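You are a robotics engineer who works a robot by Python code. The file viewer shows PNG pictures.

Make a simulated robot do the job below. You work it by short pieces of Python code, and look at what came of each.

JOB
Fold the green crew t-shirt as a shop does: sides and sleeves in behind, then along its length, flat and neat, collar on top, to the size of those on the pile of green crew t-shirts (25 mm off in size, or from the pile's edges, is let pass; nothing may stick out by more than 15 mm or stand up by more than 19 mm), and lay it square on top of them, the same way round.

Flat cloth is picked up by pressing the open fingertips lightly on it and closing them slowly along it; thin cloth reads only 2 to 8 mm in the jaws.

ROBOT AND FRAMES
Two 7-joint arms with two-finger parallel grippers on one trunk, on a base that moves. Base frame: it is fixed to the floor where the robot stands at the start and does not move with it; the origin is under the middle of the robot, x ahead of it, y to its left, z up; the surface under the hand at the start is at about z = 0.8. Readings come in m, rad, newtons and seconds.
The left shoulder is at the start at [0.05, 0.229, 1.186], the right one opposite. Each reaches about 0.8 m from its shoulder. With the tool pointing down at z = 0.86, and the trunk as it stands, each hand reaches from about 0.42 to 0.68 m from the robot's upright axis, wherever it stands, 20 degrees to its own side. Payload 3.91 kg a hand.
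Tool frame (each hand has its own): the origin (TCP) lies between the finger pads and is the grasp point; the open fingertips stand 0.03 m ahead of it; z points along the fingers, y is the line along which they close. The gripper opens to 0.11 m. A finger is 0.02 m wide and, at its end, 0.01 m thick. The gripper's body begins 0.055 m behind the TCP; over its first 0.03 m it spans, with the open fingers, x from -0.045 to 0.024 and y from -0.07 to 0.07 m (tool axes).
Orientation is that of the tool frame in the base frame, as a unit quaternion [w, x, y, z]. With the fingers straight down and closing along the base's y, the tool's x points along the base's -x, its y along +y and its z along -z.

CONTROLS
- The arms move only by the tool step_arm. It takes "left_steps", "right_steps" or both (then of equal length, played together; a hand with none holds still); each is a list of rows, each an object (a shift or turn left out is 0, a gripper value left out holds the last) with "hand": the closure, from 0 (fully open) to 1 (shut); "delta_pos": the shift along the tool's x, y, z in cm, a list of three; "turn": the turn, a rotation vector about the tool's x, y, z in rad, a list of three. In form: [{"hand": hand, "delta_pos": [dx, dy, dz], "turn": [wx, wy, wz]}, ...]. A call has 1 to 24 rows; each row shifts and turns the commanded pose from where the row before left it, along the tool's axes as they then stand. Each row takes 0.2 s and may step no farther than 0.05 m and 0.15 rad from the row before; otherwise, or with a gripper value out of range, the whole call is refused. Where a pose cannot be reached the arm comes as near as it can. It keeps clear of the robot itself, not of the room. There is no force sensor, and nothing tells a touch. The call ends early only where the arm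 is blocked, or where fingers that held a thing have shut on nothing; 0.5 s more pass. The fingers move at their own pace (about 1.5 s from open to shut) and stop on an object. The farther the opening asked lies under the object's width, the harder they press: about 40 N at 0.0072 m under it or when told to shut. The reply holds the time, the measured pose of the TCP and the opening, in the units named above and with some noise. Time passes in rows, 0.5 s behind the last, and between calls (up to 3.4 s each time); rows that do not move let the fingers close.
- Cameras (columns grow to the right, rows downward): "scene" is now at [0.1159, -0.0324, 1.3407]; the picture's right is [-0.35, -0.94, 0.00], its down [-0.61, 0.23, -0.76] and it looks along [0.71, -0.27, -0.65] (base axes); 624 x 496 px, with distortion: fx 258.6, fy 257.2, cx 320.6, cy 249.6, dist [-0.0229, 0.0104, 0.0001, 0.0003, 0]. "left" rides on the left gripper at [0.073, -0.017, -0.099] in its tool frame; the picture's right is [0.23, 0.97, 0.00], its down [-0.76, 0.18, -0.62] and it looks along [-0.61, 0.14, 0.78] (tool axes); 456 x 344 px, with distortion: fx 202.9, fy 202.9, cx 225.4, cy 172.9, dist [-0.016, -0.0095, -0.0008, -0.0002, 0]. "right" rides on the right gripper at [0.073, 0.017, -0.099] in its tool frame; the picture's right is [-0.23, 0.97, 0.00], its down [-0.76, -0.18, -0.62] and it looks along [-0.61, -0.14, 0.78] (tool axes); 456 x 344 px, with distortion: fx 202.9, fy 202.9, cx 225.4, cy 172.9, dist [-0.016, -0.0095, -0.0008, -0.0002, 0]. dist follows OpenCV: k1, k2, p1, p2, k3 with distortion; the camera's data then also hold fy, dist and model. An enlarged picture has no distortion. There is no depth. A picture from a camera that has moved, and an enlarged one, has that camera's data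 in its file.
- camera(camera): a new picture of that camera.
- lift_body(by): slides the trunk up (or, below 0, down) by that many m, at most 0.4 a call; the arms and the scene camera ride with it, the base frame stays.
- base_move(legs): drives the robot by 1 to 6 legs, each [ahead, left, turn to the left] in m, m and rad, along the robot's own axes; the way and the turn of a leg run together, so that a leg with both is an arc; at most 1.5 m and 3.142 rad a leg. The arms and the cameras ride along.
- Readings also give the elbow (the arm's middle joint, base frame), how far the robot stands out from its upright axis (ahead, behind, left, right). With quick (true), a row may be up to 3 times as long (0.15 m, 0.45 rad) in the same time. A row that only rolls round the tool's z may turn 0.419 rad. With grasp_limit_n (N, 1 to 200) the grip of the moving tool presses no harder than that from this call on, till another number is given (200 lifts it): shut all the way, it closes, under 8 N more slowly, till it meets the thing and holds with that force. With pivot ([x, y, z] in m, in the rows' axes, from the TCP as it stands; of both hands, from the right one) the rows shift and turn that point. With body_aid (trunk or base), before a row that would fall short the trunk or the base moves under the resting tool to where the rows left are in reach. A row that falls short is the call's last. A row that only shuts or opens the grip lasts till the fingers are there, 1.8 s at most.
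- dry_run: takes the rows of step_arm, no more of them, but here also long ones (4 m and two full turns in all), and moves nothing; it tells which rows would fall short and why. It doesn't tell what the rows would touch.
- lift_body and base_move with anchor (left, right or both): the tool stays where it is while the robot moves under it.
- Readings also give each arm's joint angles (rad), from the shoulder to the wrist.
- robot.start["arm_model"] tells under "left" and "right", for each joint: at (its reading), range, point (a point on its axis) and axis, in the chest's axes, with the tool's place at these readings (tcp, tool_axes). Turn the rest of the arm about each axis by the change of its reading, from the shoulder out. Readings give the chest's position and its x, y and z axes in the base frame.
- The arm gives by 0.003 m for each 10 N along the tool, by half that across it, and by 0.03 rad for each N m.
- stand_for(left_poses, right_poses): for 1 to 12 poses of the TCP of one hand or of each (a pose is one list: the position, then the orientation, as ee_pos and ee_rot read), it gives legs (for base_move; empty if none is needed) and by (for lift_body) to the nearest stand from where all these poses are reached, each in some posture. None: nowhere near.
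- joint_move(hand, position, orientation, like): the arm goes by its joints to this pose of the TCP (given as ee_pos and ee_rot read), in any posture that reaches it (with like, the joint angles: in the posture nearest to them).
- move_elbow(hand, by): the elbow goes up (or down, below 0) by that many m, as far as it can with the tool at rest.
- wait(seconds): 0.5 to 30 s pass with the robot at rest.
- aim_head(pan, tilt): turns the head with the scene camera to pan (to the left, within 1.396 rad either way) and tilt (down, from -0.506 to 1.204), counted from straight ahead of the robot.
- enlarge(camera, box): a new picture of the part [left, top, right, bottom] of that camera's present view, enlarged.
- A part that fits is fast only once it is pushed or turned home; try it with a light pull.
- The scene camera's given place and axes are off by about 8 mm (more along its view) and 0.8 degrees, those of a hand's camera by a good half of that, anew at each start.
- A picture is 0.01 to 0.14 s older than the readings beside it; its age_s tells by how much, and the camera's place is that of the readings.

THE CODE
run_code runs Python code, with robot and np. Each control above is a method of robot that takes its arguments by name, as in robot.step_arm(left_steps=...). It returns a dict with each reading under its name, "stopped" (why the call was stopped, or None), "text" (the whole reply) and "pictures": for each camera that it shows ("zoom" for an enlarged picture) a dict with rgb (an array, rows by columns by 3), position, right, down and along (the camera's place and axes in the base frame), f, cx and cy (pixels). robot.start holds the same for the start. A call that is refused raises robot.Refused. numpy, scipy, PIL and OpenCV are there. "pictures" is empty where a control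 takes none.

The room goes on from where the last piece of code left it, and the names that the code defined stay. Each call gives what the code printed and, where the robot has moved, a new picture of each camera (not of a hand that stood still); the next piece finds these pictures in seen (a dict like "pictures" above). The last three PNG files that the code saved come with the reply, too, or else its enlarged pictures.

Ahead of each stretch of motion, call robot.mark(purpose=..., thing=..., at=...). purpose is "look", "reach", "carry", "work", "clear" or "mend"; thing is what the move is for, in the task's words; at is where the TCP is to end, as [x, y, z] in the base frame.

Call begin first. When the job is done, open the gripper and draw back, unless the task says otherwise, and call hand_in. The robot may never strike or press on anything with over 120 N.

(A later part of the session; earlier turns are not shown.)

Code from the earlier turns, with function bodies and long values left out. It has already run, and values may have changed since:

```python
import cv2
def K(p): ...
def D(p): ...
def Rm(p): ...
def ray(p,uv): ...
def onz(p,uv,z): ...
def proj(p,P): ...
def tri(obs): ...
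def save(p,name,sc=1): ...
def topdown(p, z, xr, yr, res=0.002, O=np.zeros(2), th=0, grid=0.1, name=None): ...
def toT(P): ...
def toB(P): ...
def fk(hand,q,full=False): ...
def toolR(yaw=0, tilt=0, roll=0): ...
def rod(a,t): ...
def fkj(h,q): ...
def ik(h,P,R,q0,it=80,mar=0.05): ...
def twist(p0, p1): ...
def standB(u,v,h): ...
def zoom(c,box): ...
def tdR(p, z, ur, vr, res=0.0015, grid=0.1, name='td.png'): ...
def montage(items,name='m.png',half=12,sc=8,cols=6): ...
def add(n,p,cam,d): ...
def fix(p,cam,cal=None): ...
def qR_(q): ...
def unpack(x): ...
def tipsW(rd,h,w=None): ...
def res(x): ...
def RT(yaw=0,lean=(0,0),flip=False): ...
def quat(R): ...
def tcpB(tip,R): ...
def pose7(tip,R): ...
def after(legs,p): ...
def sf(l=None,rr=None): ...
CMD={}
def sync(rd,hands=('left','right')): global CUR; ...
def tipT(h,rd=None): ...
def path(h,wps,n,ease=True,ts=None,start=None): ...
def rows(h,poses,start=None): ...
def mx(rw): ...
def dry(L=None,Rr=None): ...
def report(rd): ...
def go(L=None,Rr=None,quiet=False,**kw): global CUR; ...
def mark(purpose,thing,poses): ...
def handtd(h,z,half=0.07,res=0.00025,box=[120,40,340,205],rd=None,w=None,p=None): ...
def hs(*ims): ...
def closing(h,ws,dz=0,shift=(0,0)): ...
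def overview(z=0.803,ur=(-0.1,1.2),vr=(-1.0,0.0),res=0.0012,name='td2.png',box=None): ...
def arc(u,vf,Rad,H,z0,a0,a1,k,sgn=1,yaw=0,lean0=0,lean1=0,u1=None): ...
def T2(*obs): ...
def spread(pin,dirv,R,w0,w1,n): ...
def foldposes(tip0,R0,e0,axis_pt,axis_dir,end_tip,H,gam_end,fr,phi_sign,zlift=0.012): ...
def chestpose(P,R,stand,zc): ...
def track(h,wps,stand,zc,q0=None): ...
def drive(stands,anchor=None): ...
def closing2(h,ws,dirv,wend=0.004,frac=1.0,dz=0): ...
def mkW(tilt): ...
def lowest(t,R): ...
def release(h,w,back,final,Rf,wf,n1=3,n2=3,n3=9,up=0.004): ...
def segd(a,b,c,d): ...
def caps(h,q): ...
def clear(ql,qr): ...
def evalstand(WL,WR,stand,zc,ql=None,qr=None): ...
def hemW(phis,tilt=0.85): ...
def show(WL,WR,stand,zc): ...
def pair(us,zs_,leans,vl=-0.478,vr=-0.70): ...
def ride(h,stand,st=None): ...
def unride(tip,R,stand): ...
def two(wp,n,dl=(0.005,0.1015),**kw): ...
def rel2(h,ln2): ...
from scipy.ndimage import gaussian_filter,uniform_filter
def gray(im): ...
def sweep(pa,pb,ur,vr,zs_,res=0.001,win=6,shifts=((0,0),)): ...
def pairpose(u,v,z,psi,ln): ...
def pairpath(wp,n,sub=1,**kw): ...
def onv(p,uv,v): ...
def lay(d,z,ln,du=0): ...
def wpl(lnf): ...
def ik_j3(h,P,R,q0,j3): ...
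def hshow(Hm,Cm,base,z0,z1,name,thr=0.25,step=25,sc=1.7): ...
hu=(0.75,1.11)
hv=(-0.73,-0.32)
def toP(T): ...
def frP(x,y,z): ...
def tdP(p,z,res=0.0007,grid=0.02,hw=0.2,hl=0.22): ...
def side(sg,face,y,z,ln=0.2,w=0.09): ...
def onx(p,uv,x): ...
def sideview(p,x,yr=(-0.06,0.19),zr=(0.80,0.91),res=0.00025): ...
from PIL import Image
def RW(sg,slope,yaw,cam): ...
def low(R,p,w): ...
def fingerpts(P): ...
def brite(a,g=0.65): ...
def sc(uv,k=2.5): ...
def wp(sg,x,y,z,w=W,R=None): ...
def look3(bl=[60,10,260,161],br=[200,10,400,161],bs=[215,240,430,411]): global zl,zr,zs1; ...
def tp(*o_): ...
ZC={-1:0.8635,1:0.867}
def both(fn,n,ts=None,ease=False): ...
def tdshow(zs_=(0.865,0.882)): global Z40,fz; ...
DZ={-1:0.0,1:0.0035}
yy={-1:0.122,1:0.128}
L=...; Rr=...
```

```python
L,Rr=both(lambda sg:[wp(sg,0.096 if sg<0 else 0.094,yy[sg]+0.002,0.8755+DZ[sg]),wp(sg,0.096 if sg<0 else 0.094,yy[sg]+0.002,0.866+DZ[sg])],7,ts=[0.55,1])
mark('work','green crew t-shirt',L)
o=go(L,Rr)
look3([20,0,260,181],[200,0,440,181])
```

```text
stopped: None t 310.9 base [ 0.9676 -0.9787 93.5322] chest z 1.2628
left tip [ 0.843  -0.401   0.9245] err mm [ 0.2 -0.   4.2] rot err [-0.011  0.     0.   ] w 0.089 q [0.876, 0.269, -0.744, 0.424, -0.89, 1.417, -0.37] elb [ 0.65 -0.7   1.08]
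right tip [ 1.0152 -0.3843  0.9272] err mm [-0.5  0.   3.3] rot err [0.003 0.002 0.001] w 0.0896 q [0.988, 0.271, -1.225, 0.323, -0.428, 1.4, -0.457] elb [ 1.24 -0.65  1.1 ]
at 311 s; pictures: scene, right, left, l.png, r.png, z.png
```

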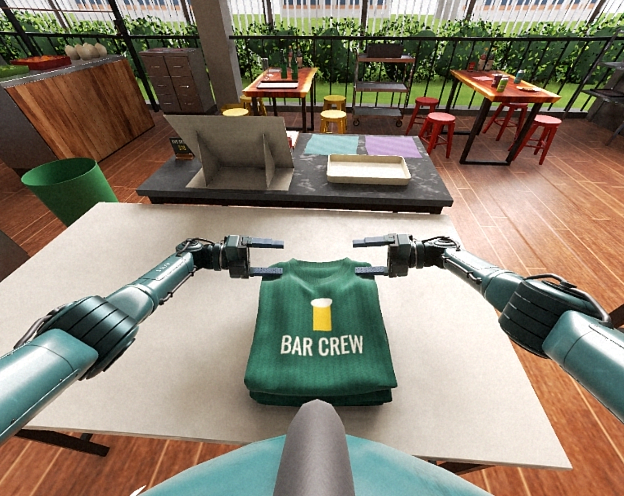

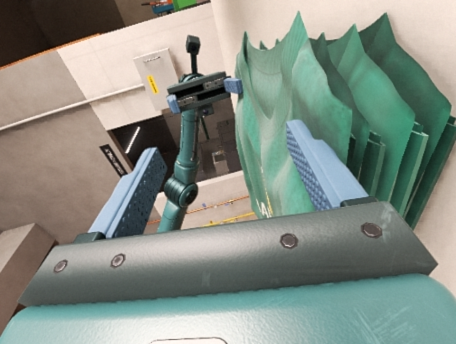

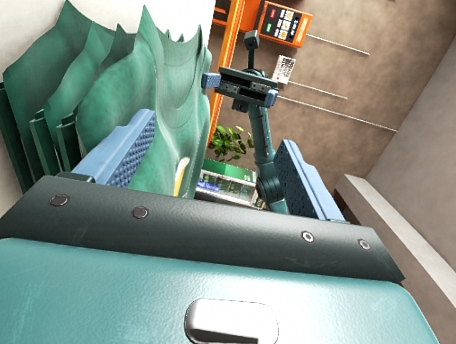

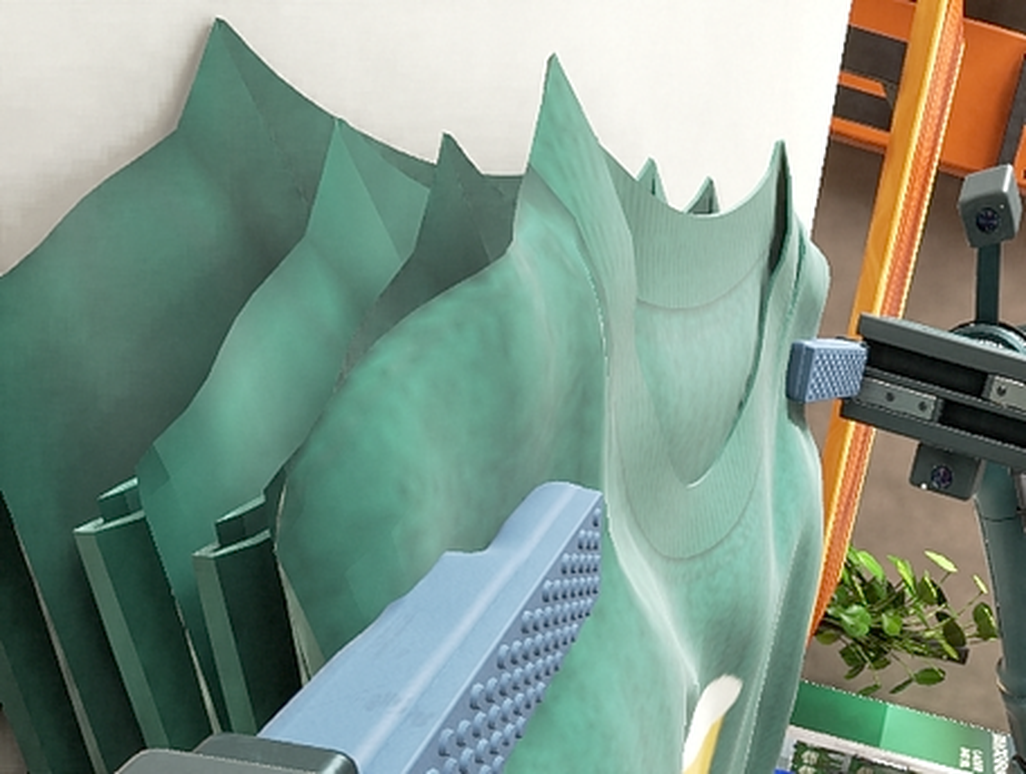

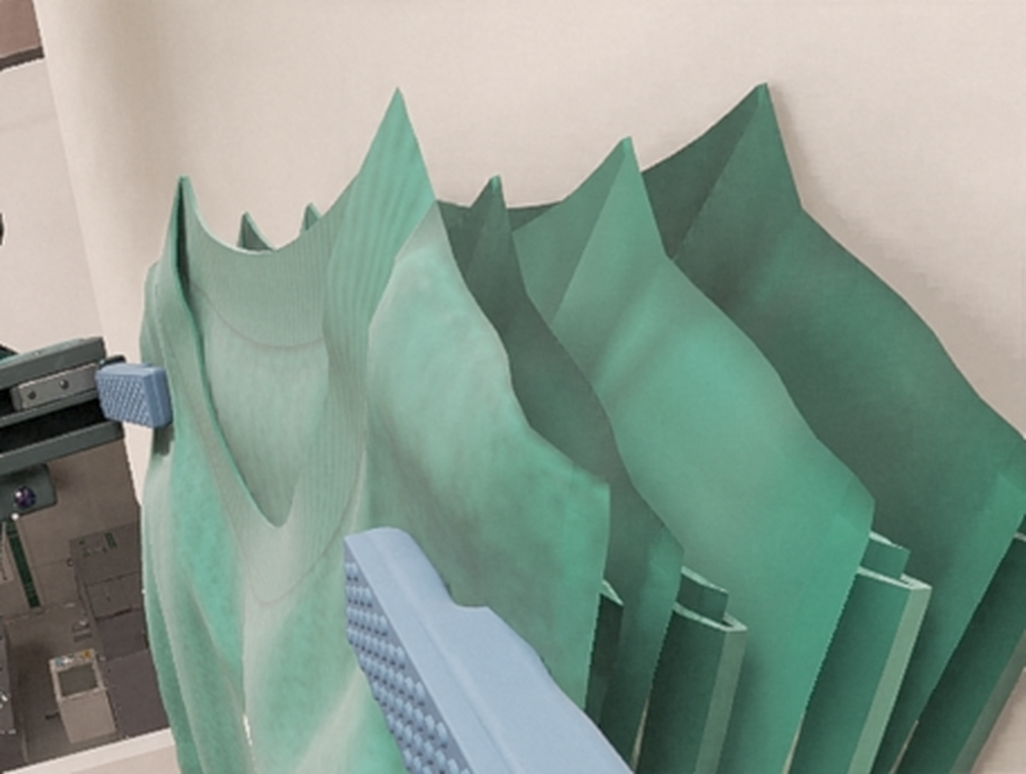

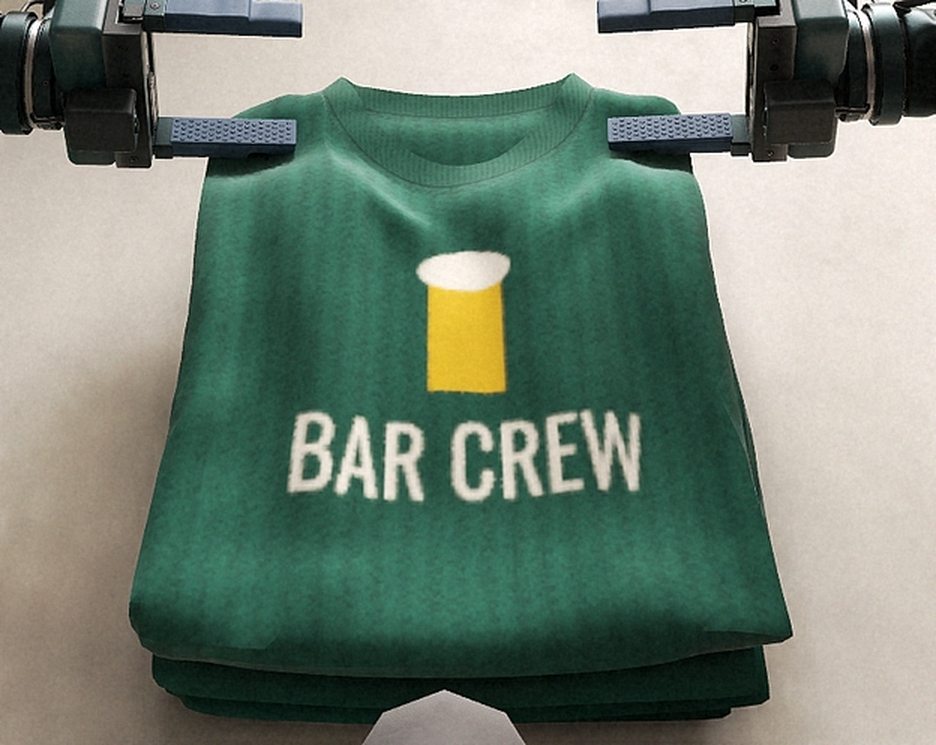

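```python
L,Rr=both(lambda sg:[wp(sg,0.096,yy[sg]+0.002,0.90+DZ[sg]),wp(sg,0.095,0.09,0.912+DZ[sg])],6,ts=[0.6,1])
mark('work','green crew t-shirt',L)
o=go(L,Rr)
look3([20,0,260,181],[200,0,440,181])
```

```text
stopped: None t 313.3 base [ 0.9677 -0.9787 93.5322] chest z 1.2628
left tip [ 0.8448 -0.4347  0.967 ] err mm [-1.1  0.1  0.6] rot err [-0.002  0.003 -0.006] w 0.0899 q [0.7, 0.496, -0.731, 1.016, -0.881, 1.216, -0.106] elb [ 0.59 -0.76  1.06]
right tip [ 1.0184 -0.4243  0.97  ] err mm [-0.7 -0.1  0.2] rot err [-0.003  0.002  0.002] w 0.0902 q [0.908, 0.614, -1.218, 1.026, -0.44, 1.084, -0.278] elb [ 1.34 -0.69  1.11]
at 313 s; pictures: scene, right, left, l.png, r.png, z.png
```

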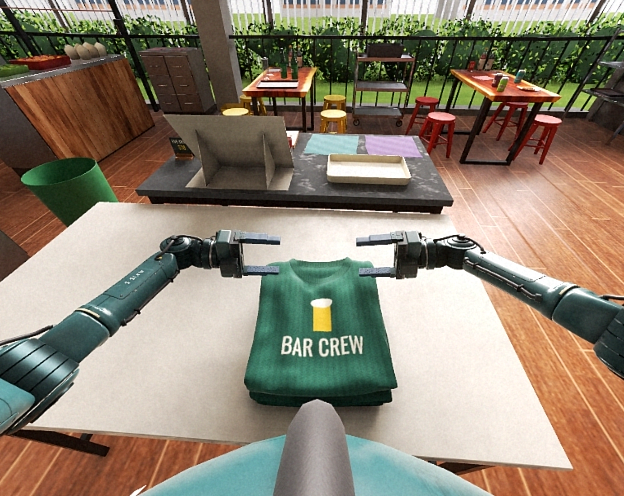

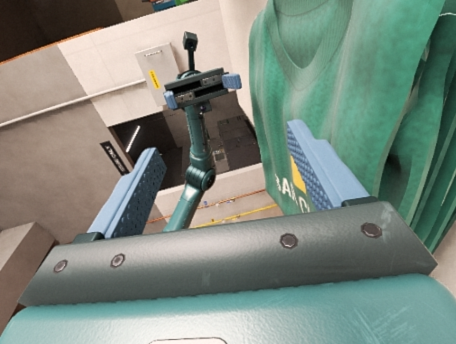

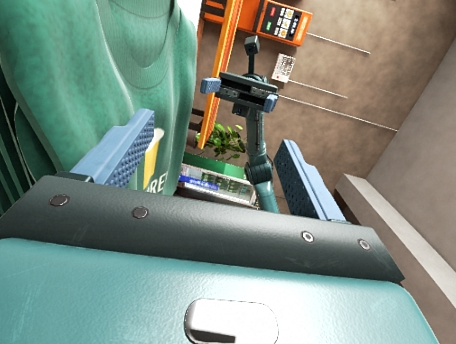

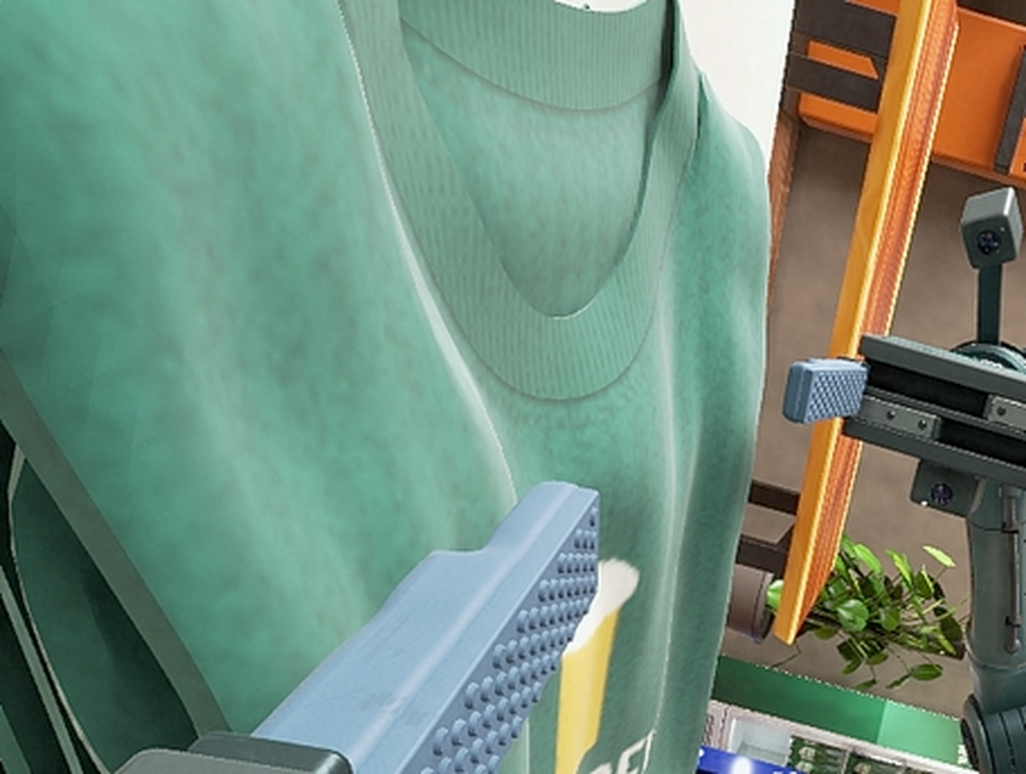

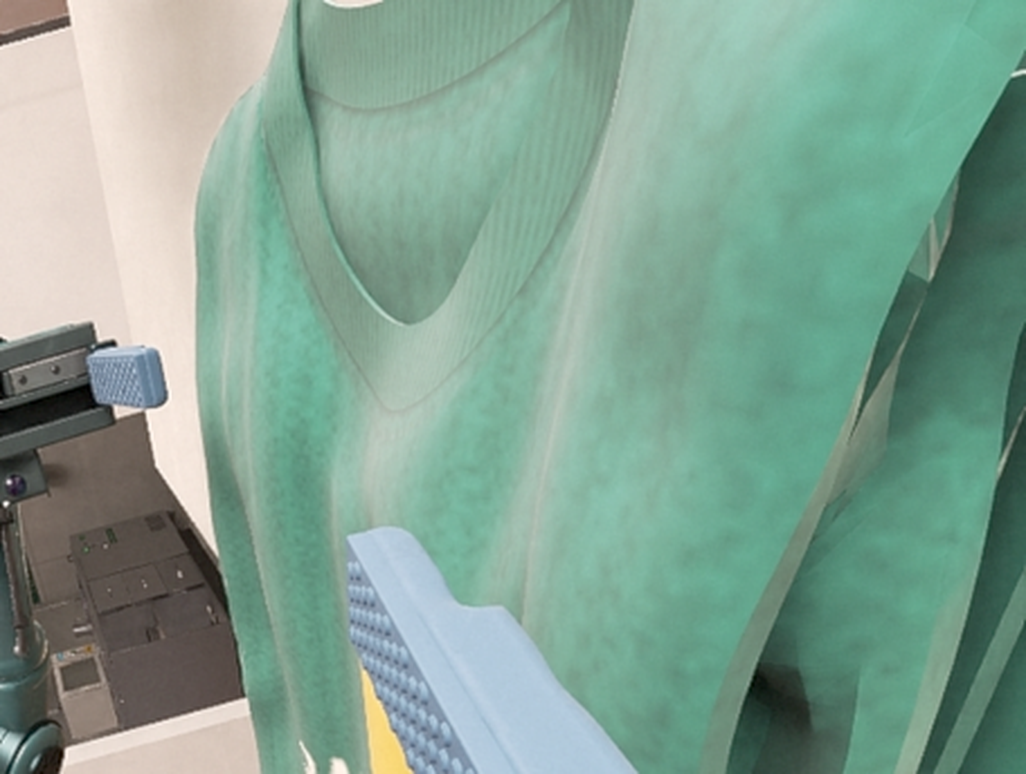

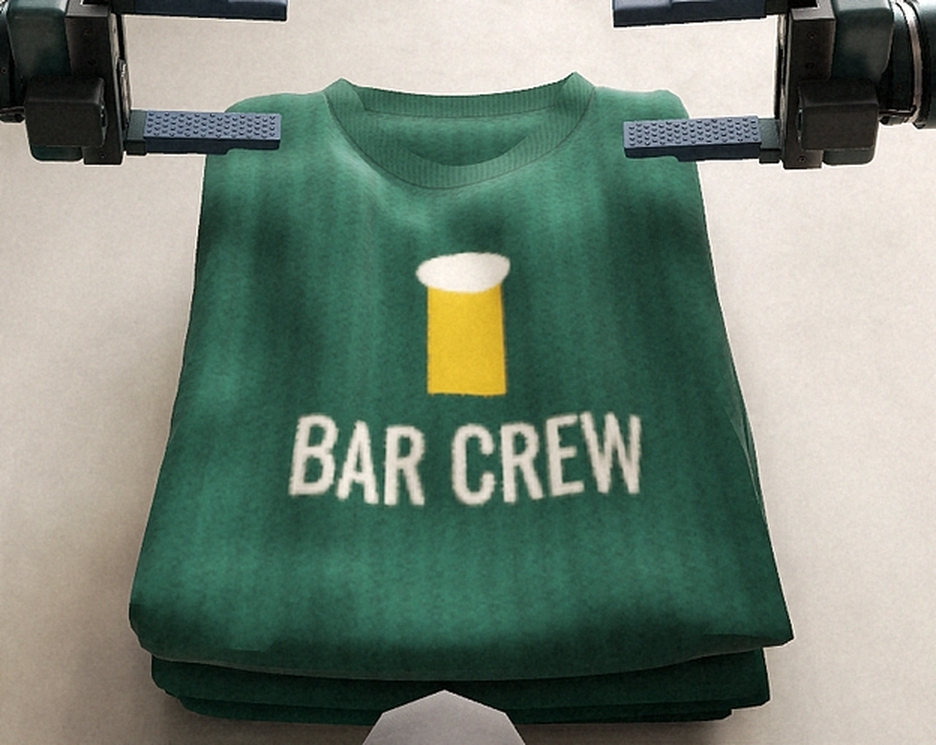

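```python
Z41=zoom('scene',[225,245,420,425]);fz=fix(Z41,'scene')
Z42=zoom('scene',[245,250,395,345]);fz2=fix(Z42,'scene')
HL=fix(zoom('left',[0,0,260,215]),'left');HR=fix(zoom('right',[200,0,456,215]),'right')
zs_=np.arange(0.855,0.915,0.0015)
sh=[(a,b) for a in (-6,-4,-2,0,2,4,6) for b in (0,)]
out=[]
for nm,Hc in (('hl.png',HL),('hr.png',HR)):
    Hm,Cm,sf,sc_=sweep(fz2,Hc,hu,hv,zs_,shifts=sh,win=6)
    print(sf,sc_)
    hshow(Hm,Cm,tdR(Hc,0.882,hu,hv,res=0.001,grid=0,name=None),0.86,0.91,nm)
```

```text
(2, 0) 0.20269809238827136
(6, 0) 0.19313232530222918
at 313 s; pictures: hl.png, hr.png
```

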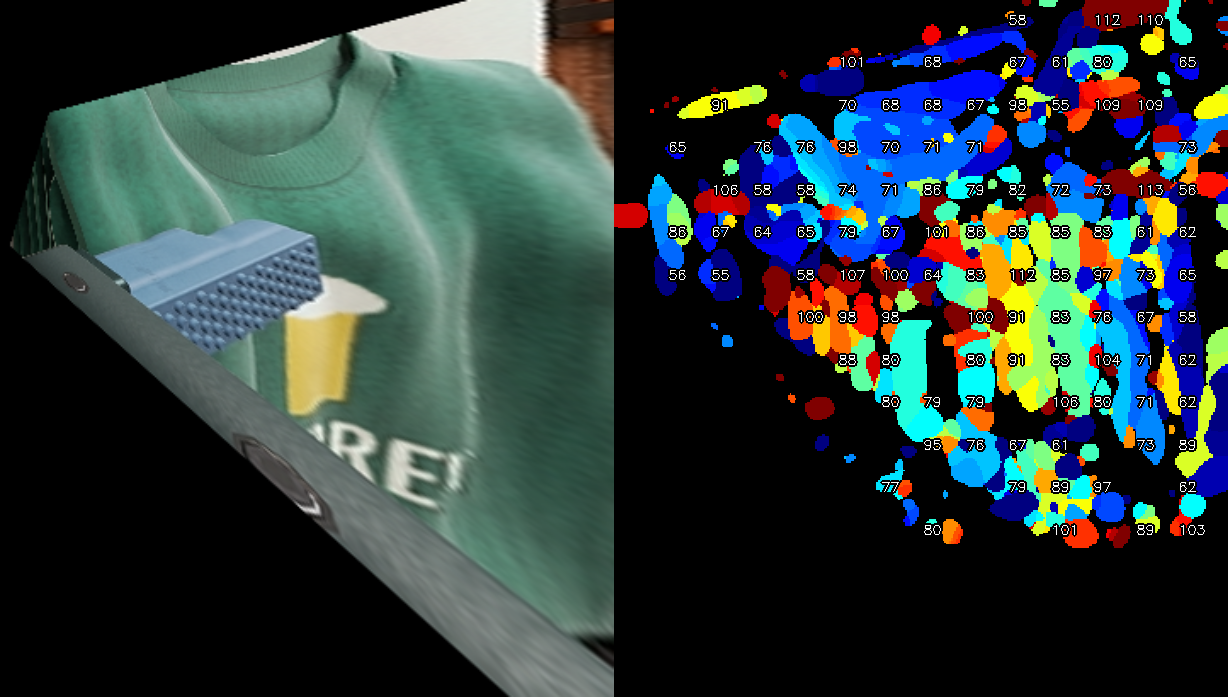

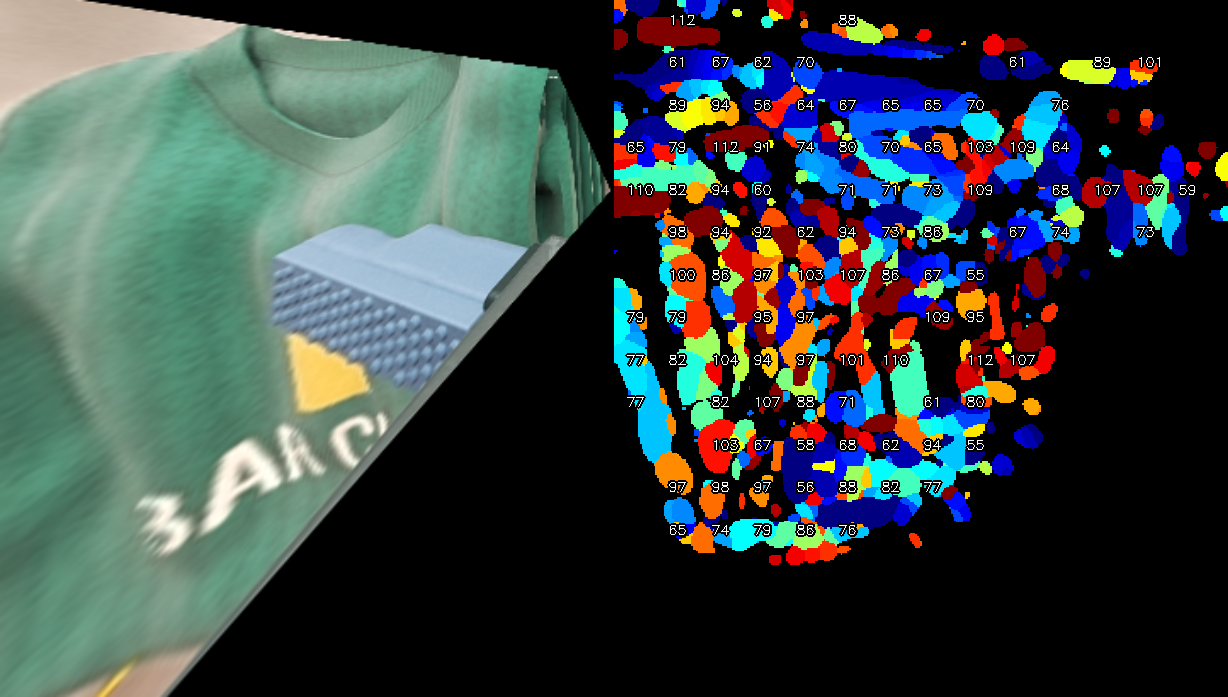

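```python
def sil():
    global SL,SR
    SL=fix(zoom('left',[90,0,290,215]),'left');SR=fix(zoom('right',[170,0,370,215]),'right')
    a=sideview(SL,0.12,yr=(-0.2,0.2),zr=(0.84,0.93),res=0.00035);b=sideview(SR,-0.125,yr=(-0.2,0.2),zr=(0.84,0.93),res=0.00035)
    for im in (a,b):
        for z in (0.88,0.89,0.90):
            i=int((0.93-z)/0.00035)
            for j in range(0,im.shape[1],12): cv2.line(im,(j,i),(j+3,i),(255,0,0),1)
    Image.fromarray(np.vstack([a,b])).save('sil.png')
    print(toP(toT(SL['position'])),toP(toT(SR['position'])))
sil()
```

```text
[-0.2259  0.1497  0.9735] [0.2198 0.1541 0.9692]
at 313 s; pictures: sil.png
```

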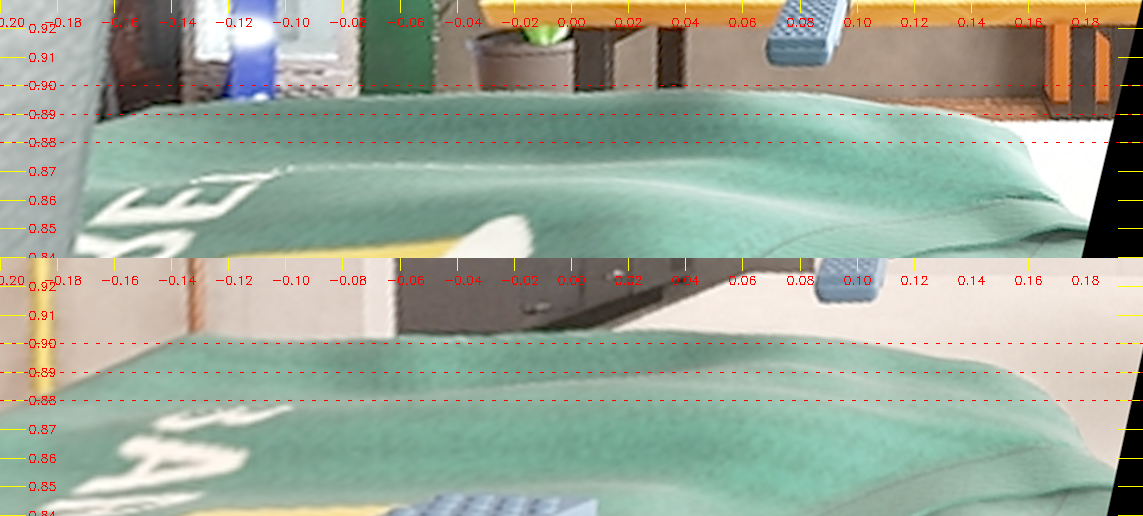

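```python
RWs={-1:RW(-1,0.08,0.10,1),1:RW(1,0.08,0.10,1)}
def press(ys,x=0.103,zlo=0.865,zhi=0.905,yend=None,hold=1):
    out=[]
    for h,sg in (('left',-1),('right',1)):
        P=[]
        def add(x_,y_,z_):
            t,R,w=wp(sg,x_,y_,z_+DZ[sg]);P.append([tcpB(t,R),R,w])
        xs=x if np.isscalar(x) else x[sg>0]
        for i,y in enumerate(ys):
            yn=ys[i+1] if i+1<len(ys) else (y if yend is None else yend)
            add(xs,y,zhi-0.004);add(xs,y,zlo+0.014);add(xs,y,zlo+0.003);add(xs,y,zlo)
            for _ in range(hold): add(xs,y,zlo)
            add(xs,y,zlo+0.022);add(xs,y+0.4*(yn-y),zhi)
        out.append(P)
    return out
L,Rr=press([0.088,0.055],yend=0.02)
for P,sg in ((L,-1),(Rr,1)):
    t,R,w=wp(sg,0.103,0.025,0.912+DZ[sg]);P.append([tcpB(t,R),R,w])
dry(L,Rr)
mark('work','green crew t-shirt',L)
o=go(L,Rr)
sil();tdshow()
```

```text
{'left_steps': (np.float64(2.28), np.float64(0.073)), 'right_steps': (np.float64(2.28), np.float64(0.073))}
every row is in reach
stopped: None t 317.3 base [ 0.9677 -0.9786 93.5322] chest z 1.2633
left tip [ 0.8381 -0.5002  0.9668] err mm [ 0.1  0.4 -0. ] rot err [-0.004  0.001 -0.003] w 0.0899 q [0.463, 0.639, -0.661, 1.333, -0.806, 1.114, -0.12] elb [ 0.55 -0.82  1.04]
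right tip [ 1.0349 -0.489   0.9693] err mm [ 0.  -0.4 -1. ] rot err [-0.002  0.005  0.003] w 0.0902 q [0.731, 0.803, -1.166, 1.346, -0.358, 0.965, -0.363] elb [ 1.39 -0.74  1.1 ]
[-0.2379  0.0821  0.9646] [0.2327 0.0853 0.9595]
at 317 s; pictures: scene, right, left, sil.png, z.png
```

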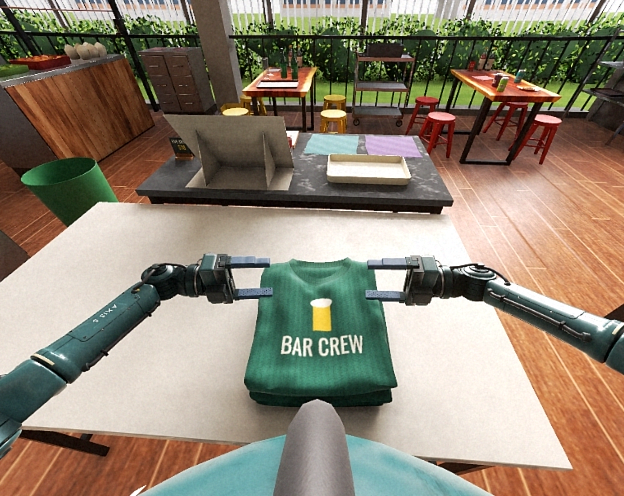

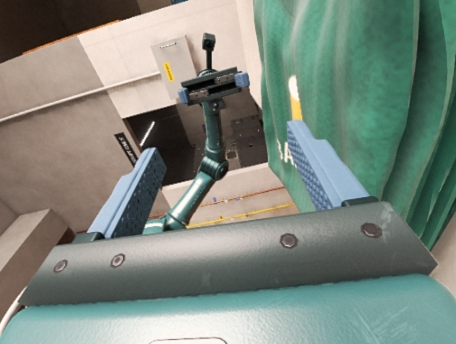

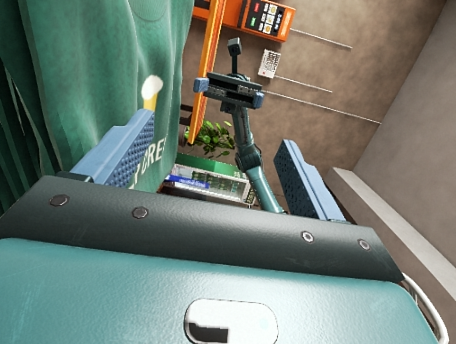

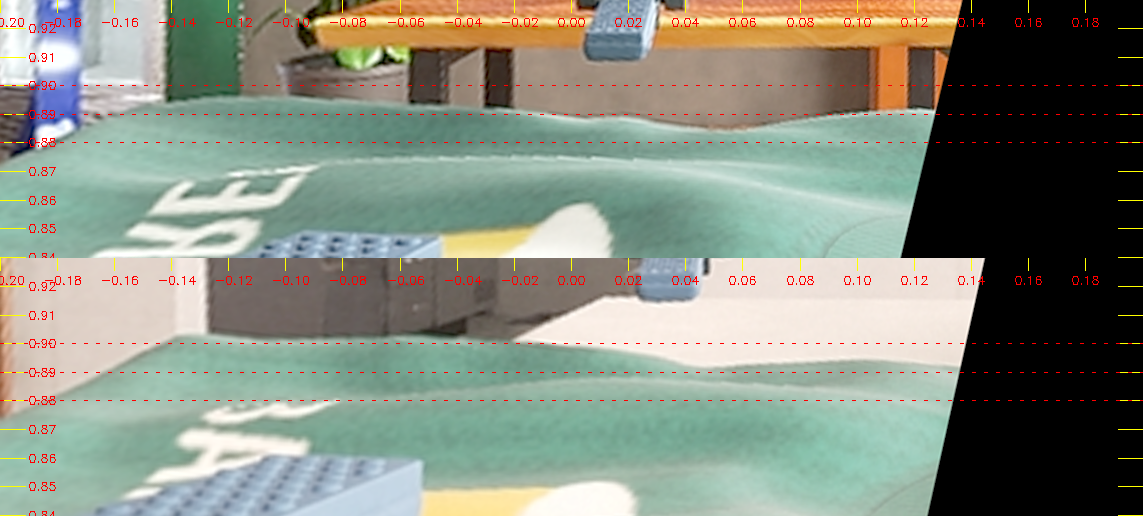

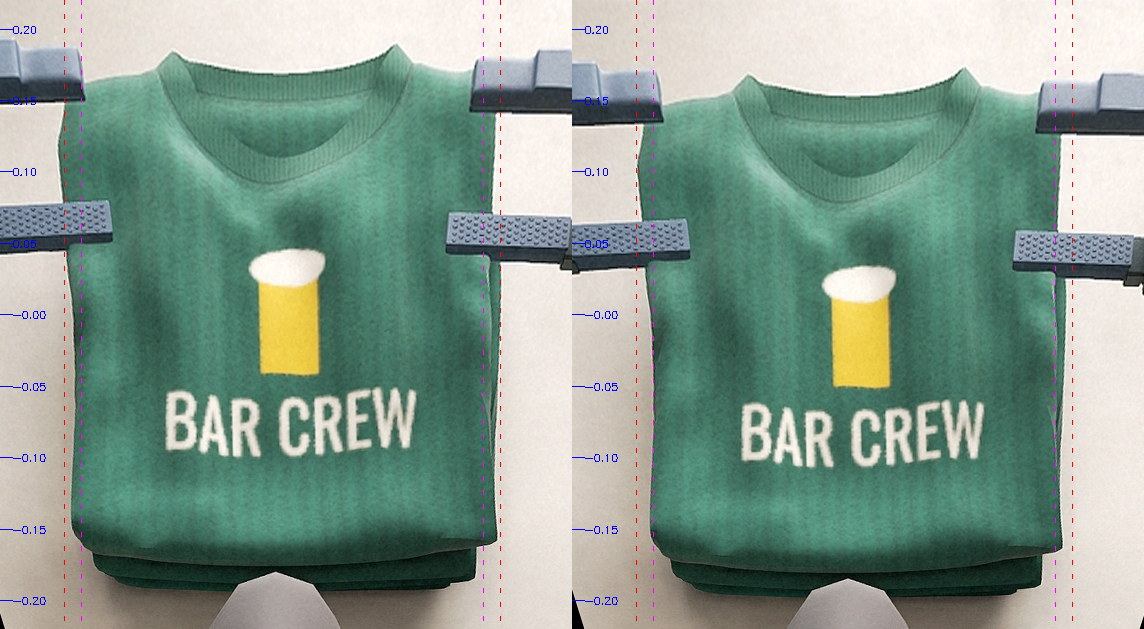

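```python
def press(ys,x=0.10,zlo=0.865,zhi=0.905,yend=None,hold=1,inw=0.007):
    out=[]
    for h,sg in (('left',-1),('right',1)):
        P=[]
        def add(x_,y_,z_):
            t,R,w=wp(sg,x_,y_,z_+DZ[sg]);P.append([tcpB(t,R),R,w])
        xs=x if np.isscalar(x) else x[sg>0];iw=inw if np.isscalar(inw) else inw[sg>0]
        for i,y in enumerate(ys):
            yn=ys[i+1] if i+1<len(ys) else (y if yend is None else yend)
            add(xs+iw*1.2,y,zhi-0.004);add(xs+iw*0.4,y,zlo+0.014);add(xs,y,zlo+0.003);add(xs,y,zlo)
            for _ in range(hold): add(xs,y,zlo)
            add(xs,y,zlo+0.022);add(xs+iw*0.5,y+0.4*(yn-y),zhi)
        out.append(P)
    return out
L,Rr=press([0.015,-0.025,-0.065],yend=-0.105)
for P,sg in ((L,-1),(Rr,1)):
    t,R,w=wp(sg,0.108,-0.10,0.909+DZ[sg]);P.append([tcpB(t,R),R,w])
dry(L,Rr)
mark('work','green crew t-shirt',L)
o=go(L,Rr)
sil();tdshow()
```

```text
{'left_steps': (np.float64(2.48), np.float64(0.0)), 'right_steps': (np.float64(2.48), np.float64(0.0))}
every row is in reach
stopped: None t 322.2 base [ 0.9677 -0.9786 93.5322] chest z 1.263
left tip [ 0.8401 -0.6254  0.9641] err mm [-0.5  0.3  0.3] rot err [-0.003 -0.002 -0.002] w 0.0899 q [0.054, 0.862, -0.548, 1.794, -0.761, 0.935, -0.187] elb [ 0.5  -0.93  1.06]
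right tip [ 1.0471 -0.6133  0.9661] err mm [-0.4 -0.2 -1.2] rot err [0.001 0.003 0.002] w 0.0902 q [0.438, 1.073, -1.114, 1.803, -0.29, 0.775, -0.536] elb [ 1.45 -0.82  1.12]
[-0.2432 -0.0423  0.9619] [ 0.2379 -0.0393  0.9559]
at 322 s; pictures: scene, right, left, sil.png, z.png
```

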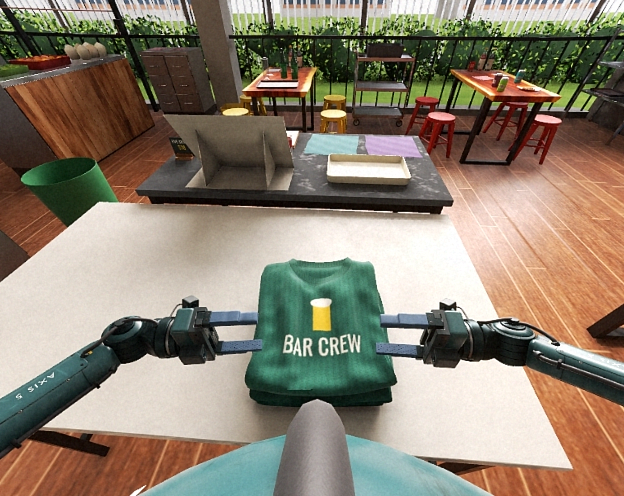

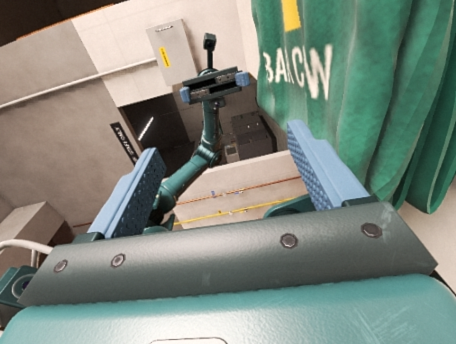

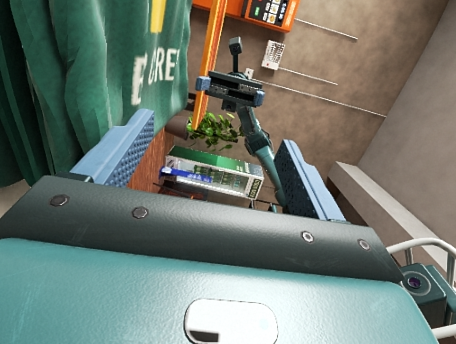

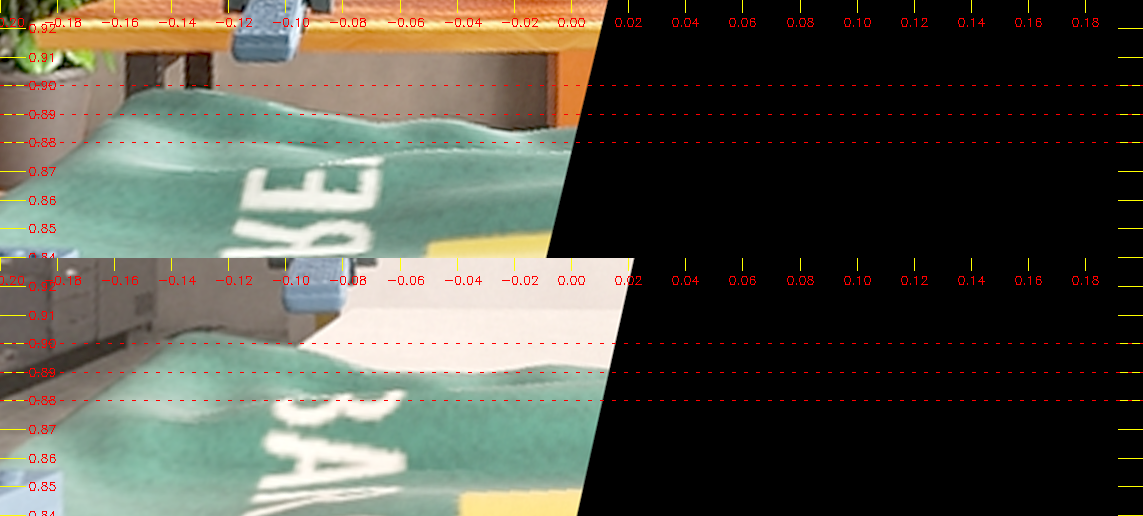

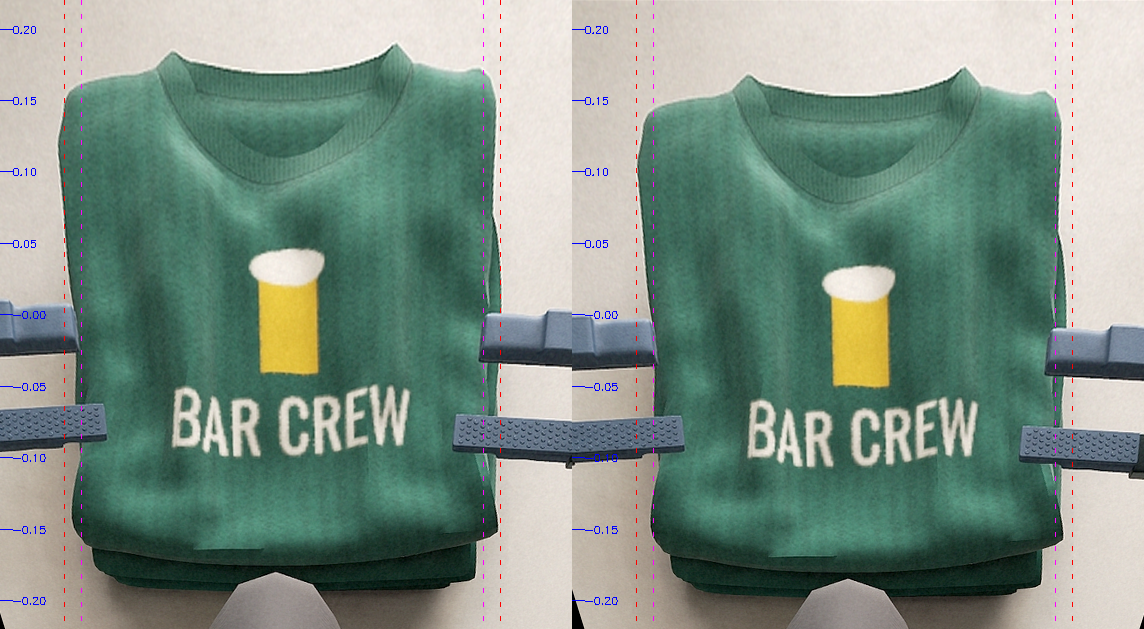

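```python
L,Rr=press([-0.105,-0.135,-0.158],x=0.098,zlo=0.8655,zhi=0.908,inw=0.002,yend=-0.158)
dry(L,Rr)
mark('work','green crew t-shirt',L)
o=go(L,Rr)
sil();tdshow()
```

```text
{'left_steps': (np.float64(2.46), np.float64(0.0)), 'right_steps': (np.float64(2.46), np.float64(0.0))}
every row is in reach
stopped: None t 326.8 base [ 0.9677 -0.9787 93.5322] chest z 1.2621
left tip [ 0.8521 -0.6836  0.9635] err mm [-1.  -0.5  0.7] rot err [-0.001  0.001 -0.004] w 0.0899 q [-0.148, 0.941, -0.508, 1.969, -0.74, 0.834, -0.271] elb [ 0.49 -0.97  1.07]
right tip [ 1.0428 -0.6724  0.9658] err mm [ 0.7 -1.  -0.5] rot err [-0.001  0.003 -0.   ] w 0.0902 q [0.288, 1.162, -1.098, 1.977, -0.253, 0.682, -0.663] elb [ 1.46 -0.85  1.13]
[-0.235  -0.1017  0.9615] [ 0.2296 -0.098   0.9559]
at 327 s; pictures: scene, right, left, sil.png, z.png
```

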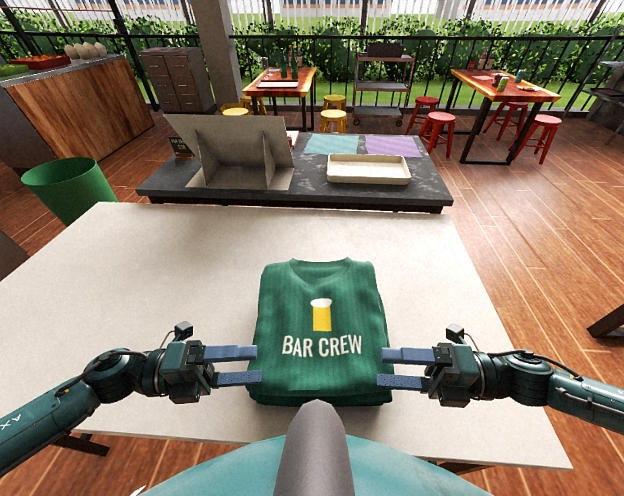

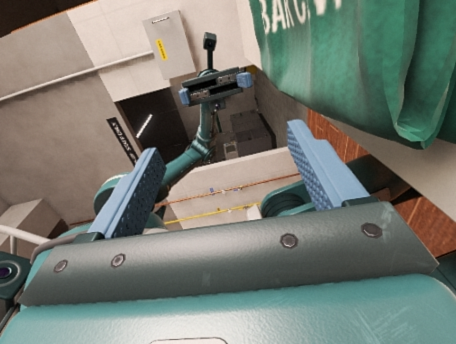

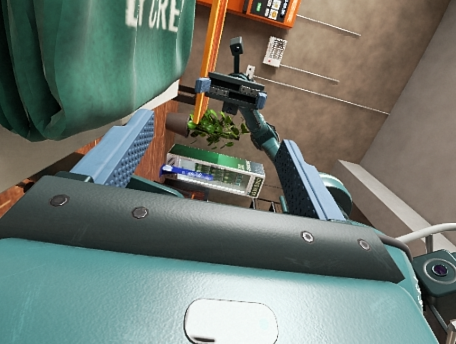

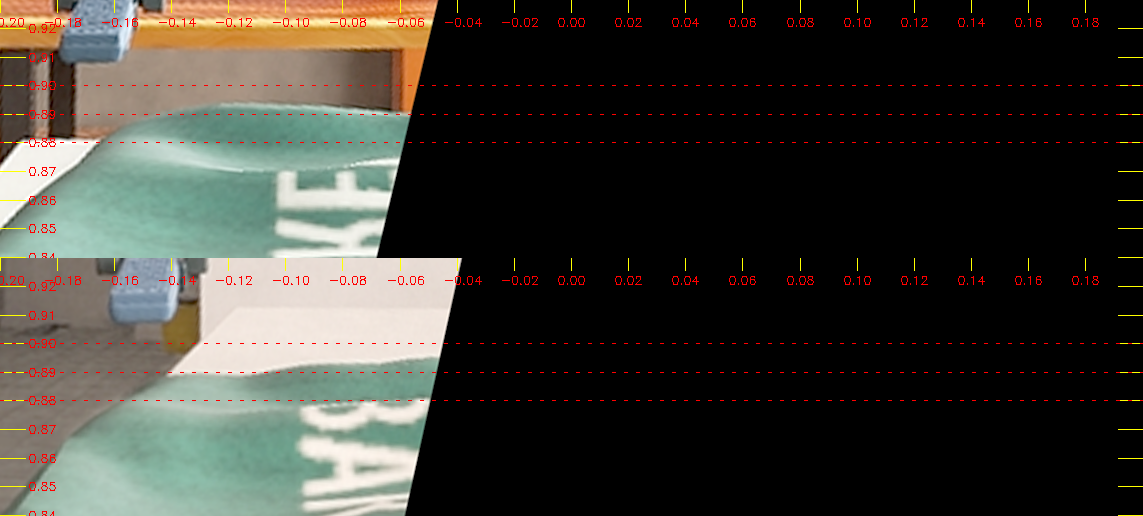

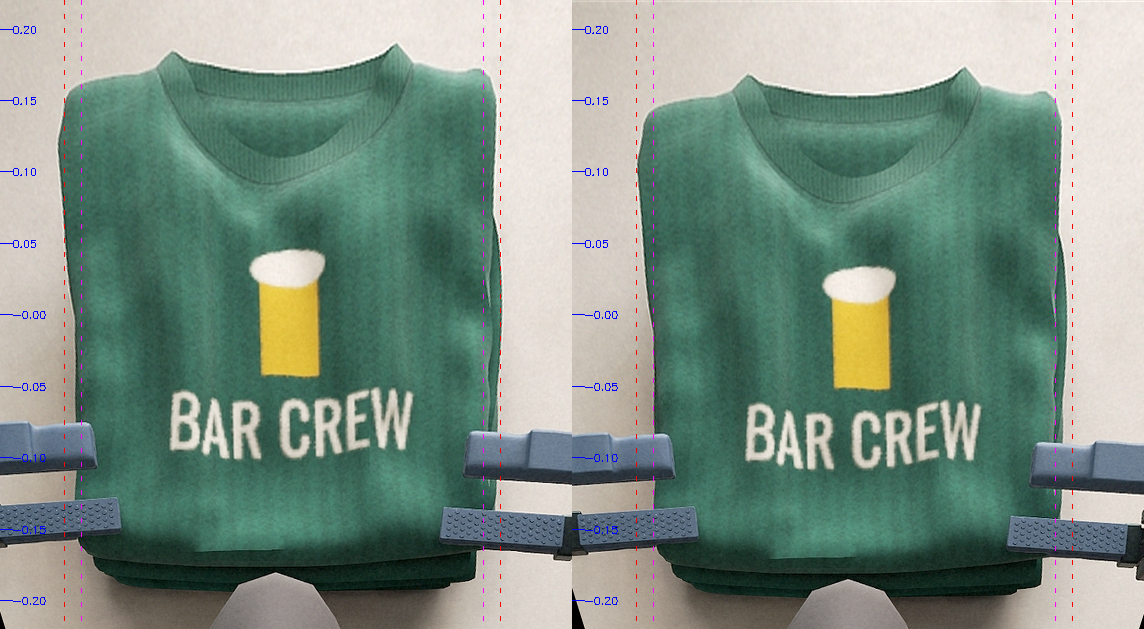

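```python
def autobox(pad=6,z=0.88,xr=(-0.18,0.18),yr=(-0.21,0.21)):
    p=robot.camera(camera='scene')['pictures']['scene']
    uv=proj(p,np.array([toB(frP(x,y,z)) for x in xr for y in yr]))
    lo=uv.min(0)-pad;hi=uv.max(0)+pad
    return [int(max(lo[0],0)),int(max(lo[1],0)),int(min(hi[0],624)),int(min(hi[1],496))]
robot.mark(purpose='look',thing='green crew t-shirt',at=[float(x) for x in CMD['left'][0]])
robot.aim_head(pan=0.6,tilt=0.85);b=autobox();print(b);A1=zoom('scene',b)
o=robot.aim_head(pan=-0.6,tilt=0.85);b=autobox();print(b);A2=zoom('scene',b)
a1,a2=fix(A1,'scene'),fix(A2,'scene')
print(toP(toT(a1['position'])),toP(toT(a2['position'])))
zs_=np.arange(0.84,0.92,0.0015)
Hm,Cm,sf,sc_=sweep(a1,a2,hu,hv,zs_,shifts=[(k,0) for k in range(-3,4)],win=6);print(sf,sc_)
hshow(Hm,Cm,tdR(a1,0.882,hu,hv,res=0.001,grid=0,name=None),0.86,0.905,'h.png')
```

```text
[302, 222, 537, 485]
[104, 222, 339, 484]
[-0.0541 -0.3503  1.3878] [ 0.052  -0.3507  1.3878]
(0, 0) 0.5548381067847891
at 330 s; pictures: scene, h.png
```

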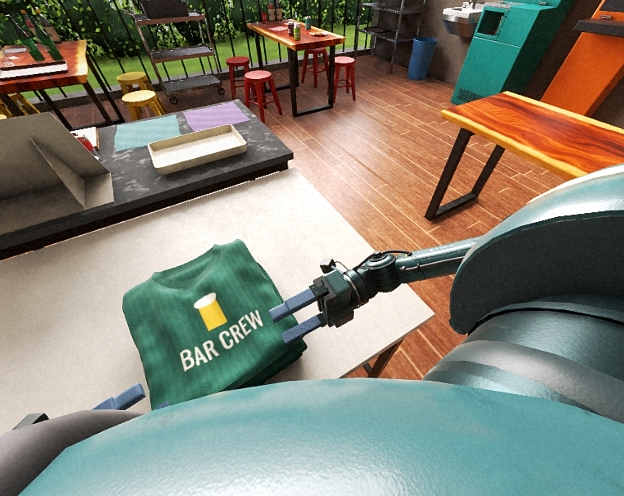

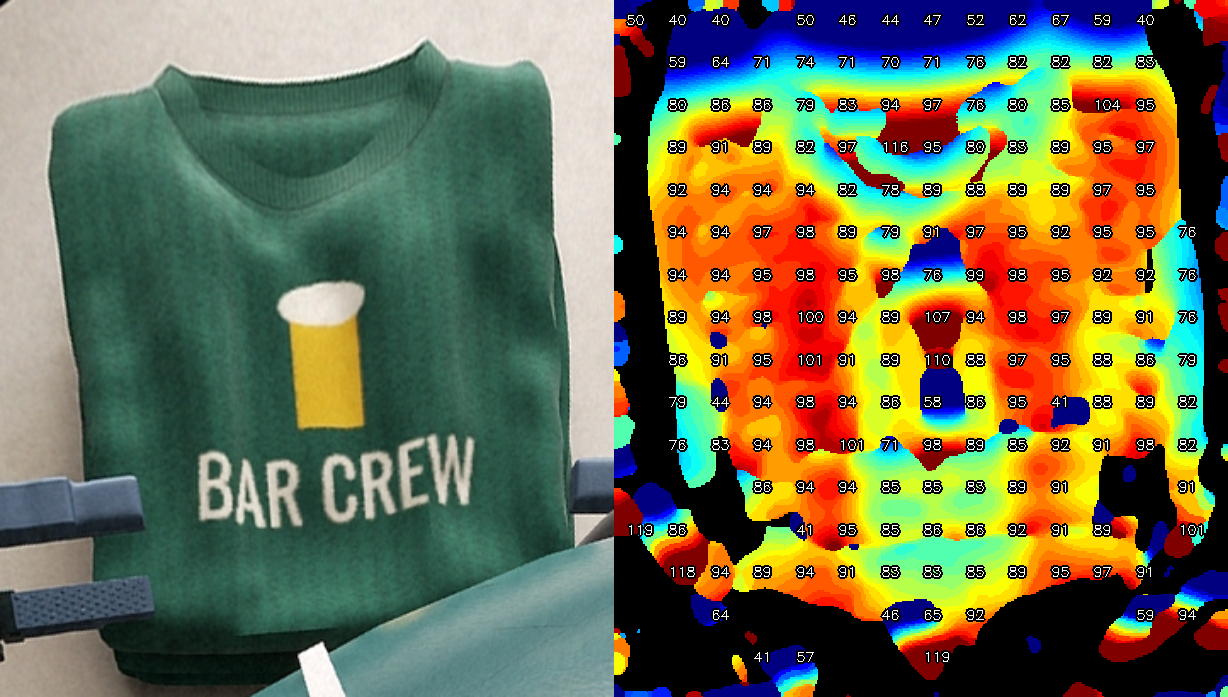

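```python
def zpatch(pa,pb,c,half,zr,res=0.0005):
    ur=(c[0]-half[0],c[0]+half[0]);vr=(c[1]-half[1],c[1]+half[1]);best=(-1,)
    for z in np.arange(zr[0],zr[1],0.0005):
        a=gray(tdR(pa,z,ur,vr,res=res,grid=0,name=None));b=gray(tdR(pb,z,ur,vr,res=res,grid=0,name=None))
        a=gaussian_filter(a,1)-gaussian_filter(a,8);b=gaussian_filter(b,1)-gaussian_filter(b,8)
        for k in range(-4,5):
            bb=np.roll(b,k,0)[5:-5];aa=a[5:-5];s=(aa*bb).sum()/np.sqrt((aa*aa).sum()*(bb*bb).sum())
            if s>best[0]:best=(round(float(s),3),round(float(z),4),k)
    return best
for nm,c,hf,zr in (('glass',frP(0,0.0,0),(0.03,0.04),(0.86,0.91)),('BAR',frP(-0.06,-0.08,0),(0.02,0.025),(0.86,0.92)),('CRE',frP(0.02,-0.08,0),(0.03,0.025),(0.86,0.92)),('Lcollar',frP(-0.08,0.18,0),(0.012,0.012),(0.84,0.90)),('Rcollar',frP(0.076,0.185,0),(0.012,0.012),(0.84,0.90)),('table',frP(0,0.27,0),(0.1,0.02),(0.78,0.83))):
    print(nm,zpatch(a1,a2,c,hf,zr))
Image.fromarray(hs(A1['rgb'],A2['rgb'])).save('a.png');print(A1['rgb'].shape,A2['rgb'].shape)
```

```text
glass (0.95, 0.89, 0)
BAR (0.831, 0.8945, 0)
CRE (0.931, 0.886, 0)
Lcollar (0.92, 0.87, 0)
Rcollar (0.957, 0.8735, 0)
table (0.129, 0.7815, 4)
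(497, 624, 3) (497, 624, 3)
at 330 s; pictures: a.png
```

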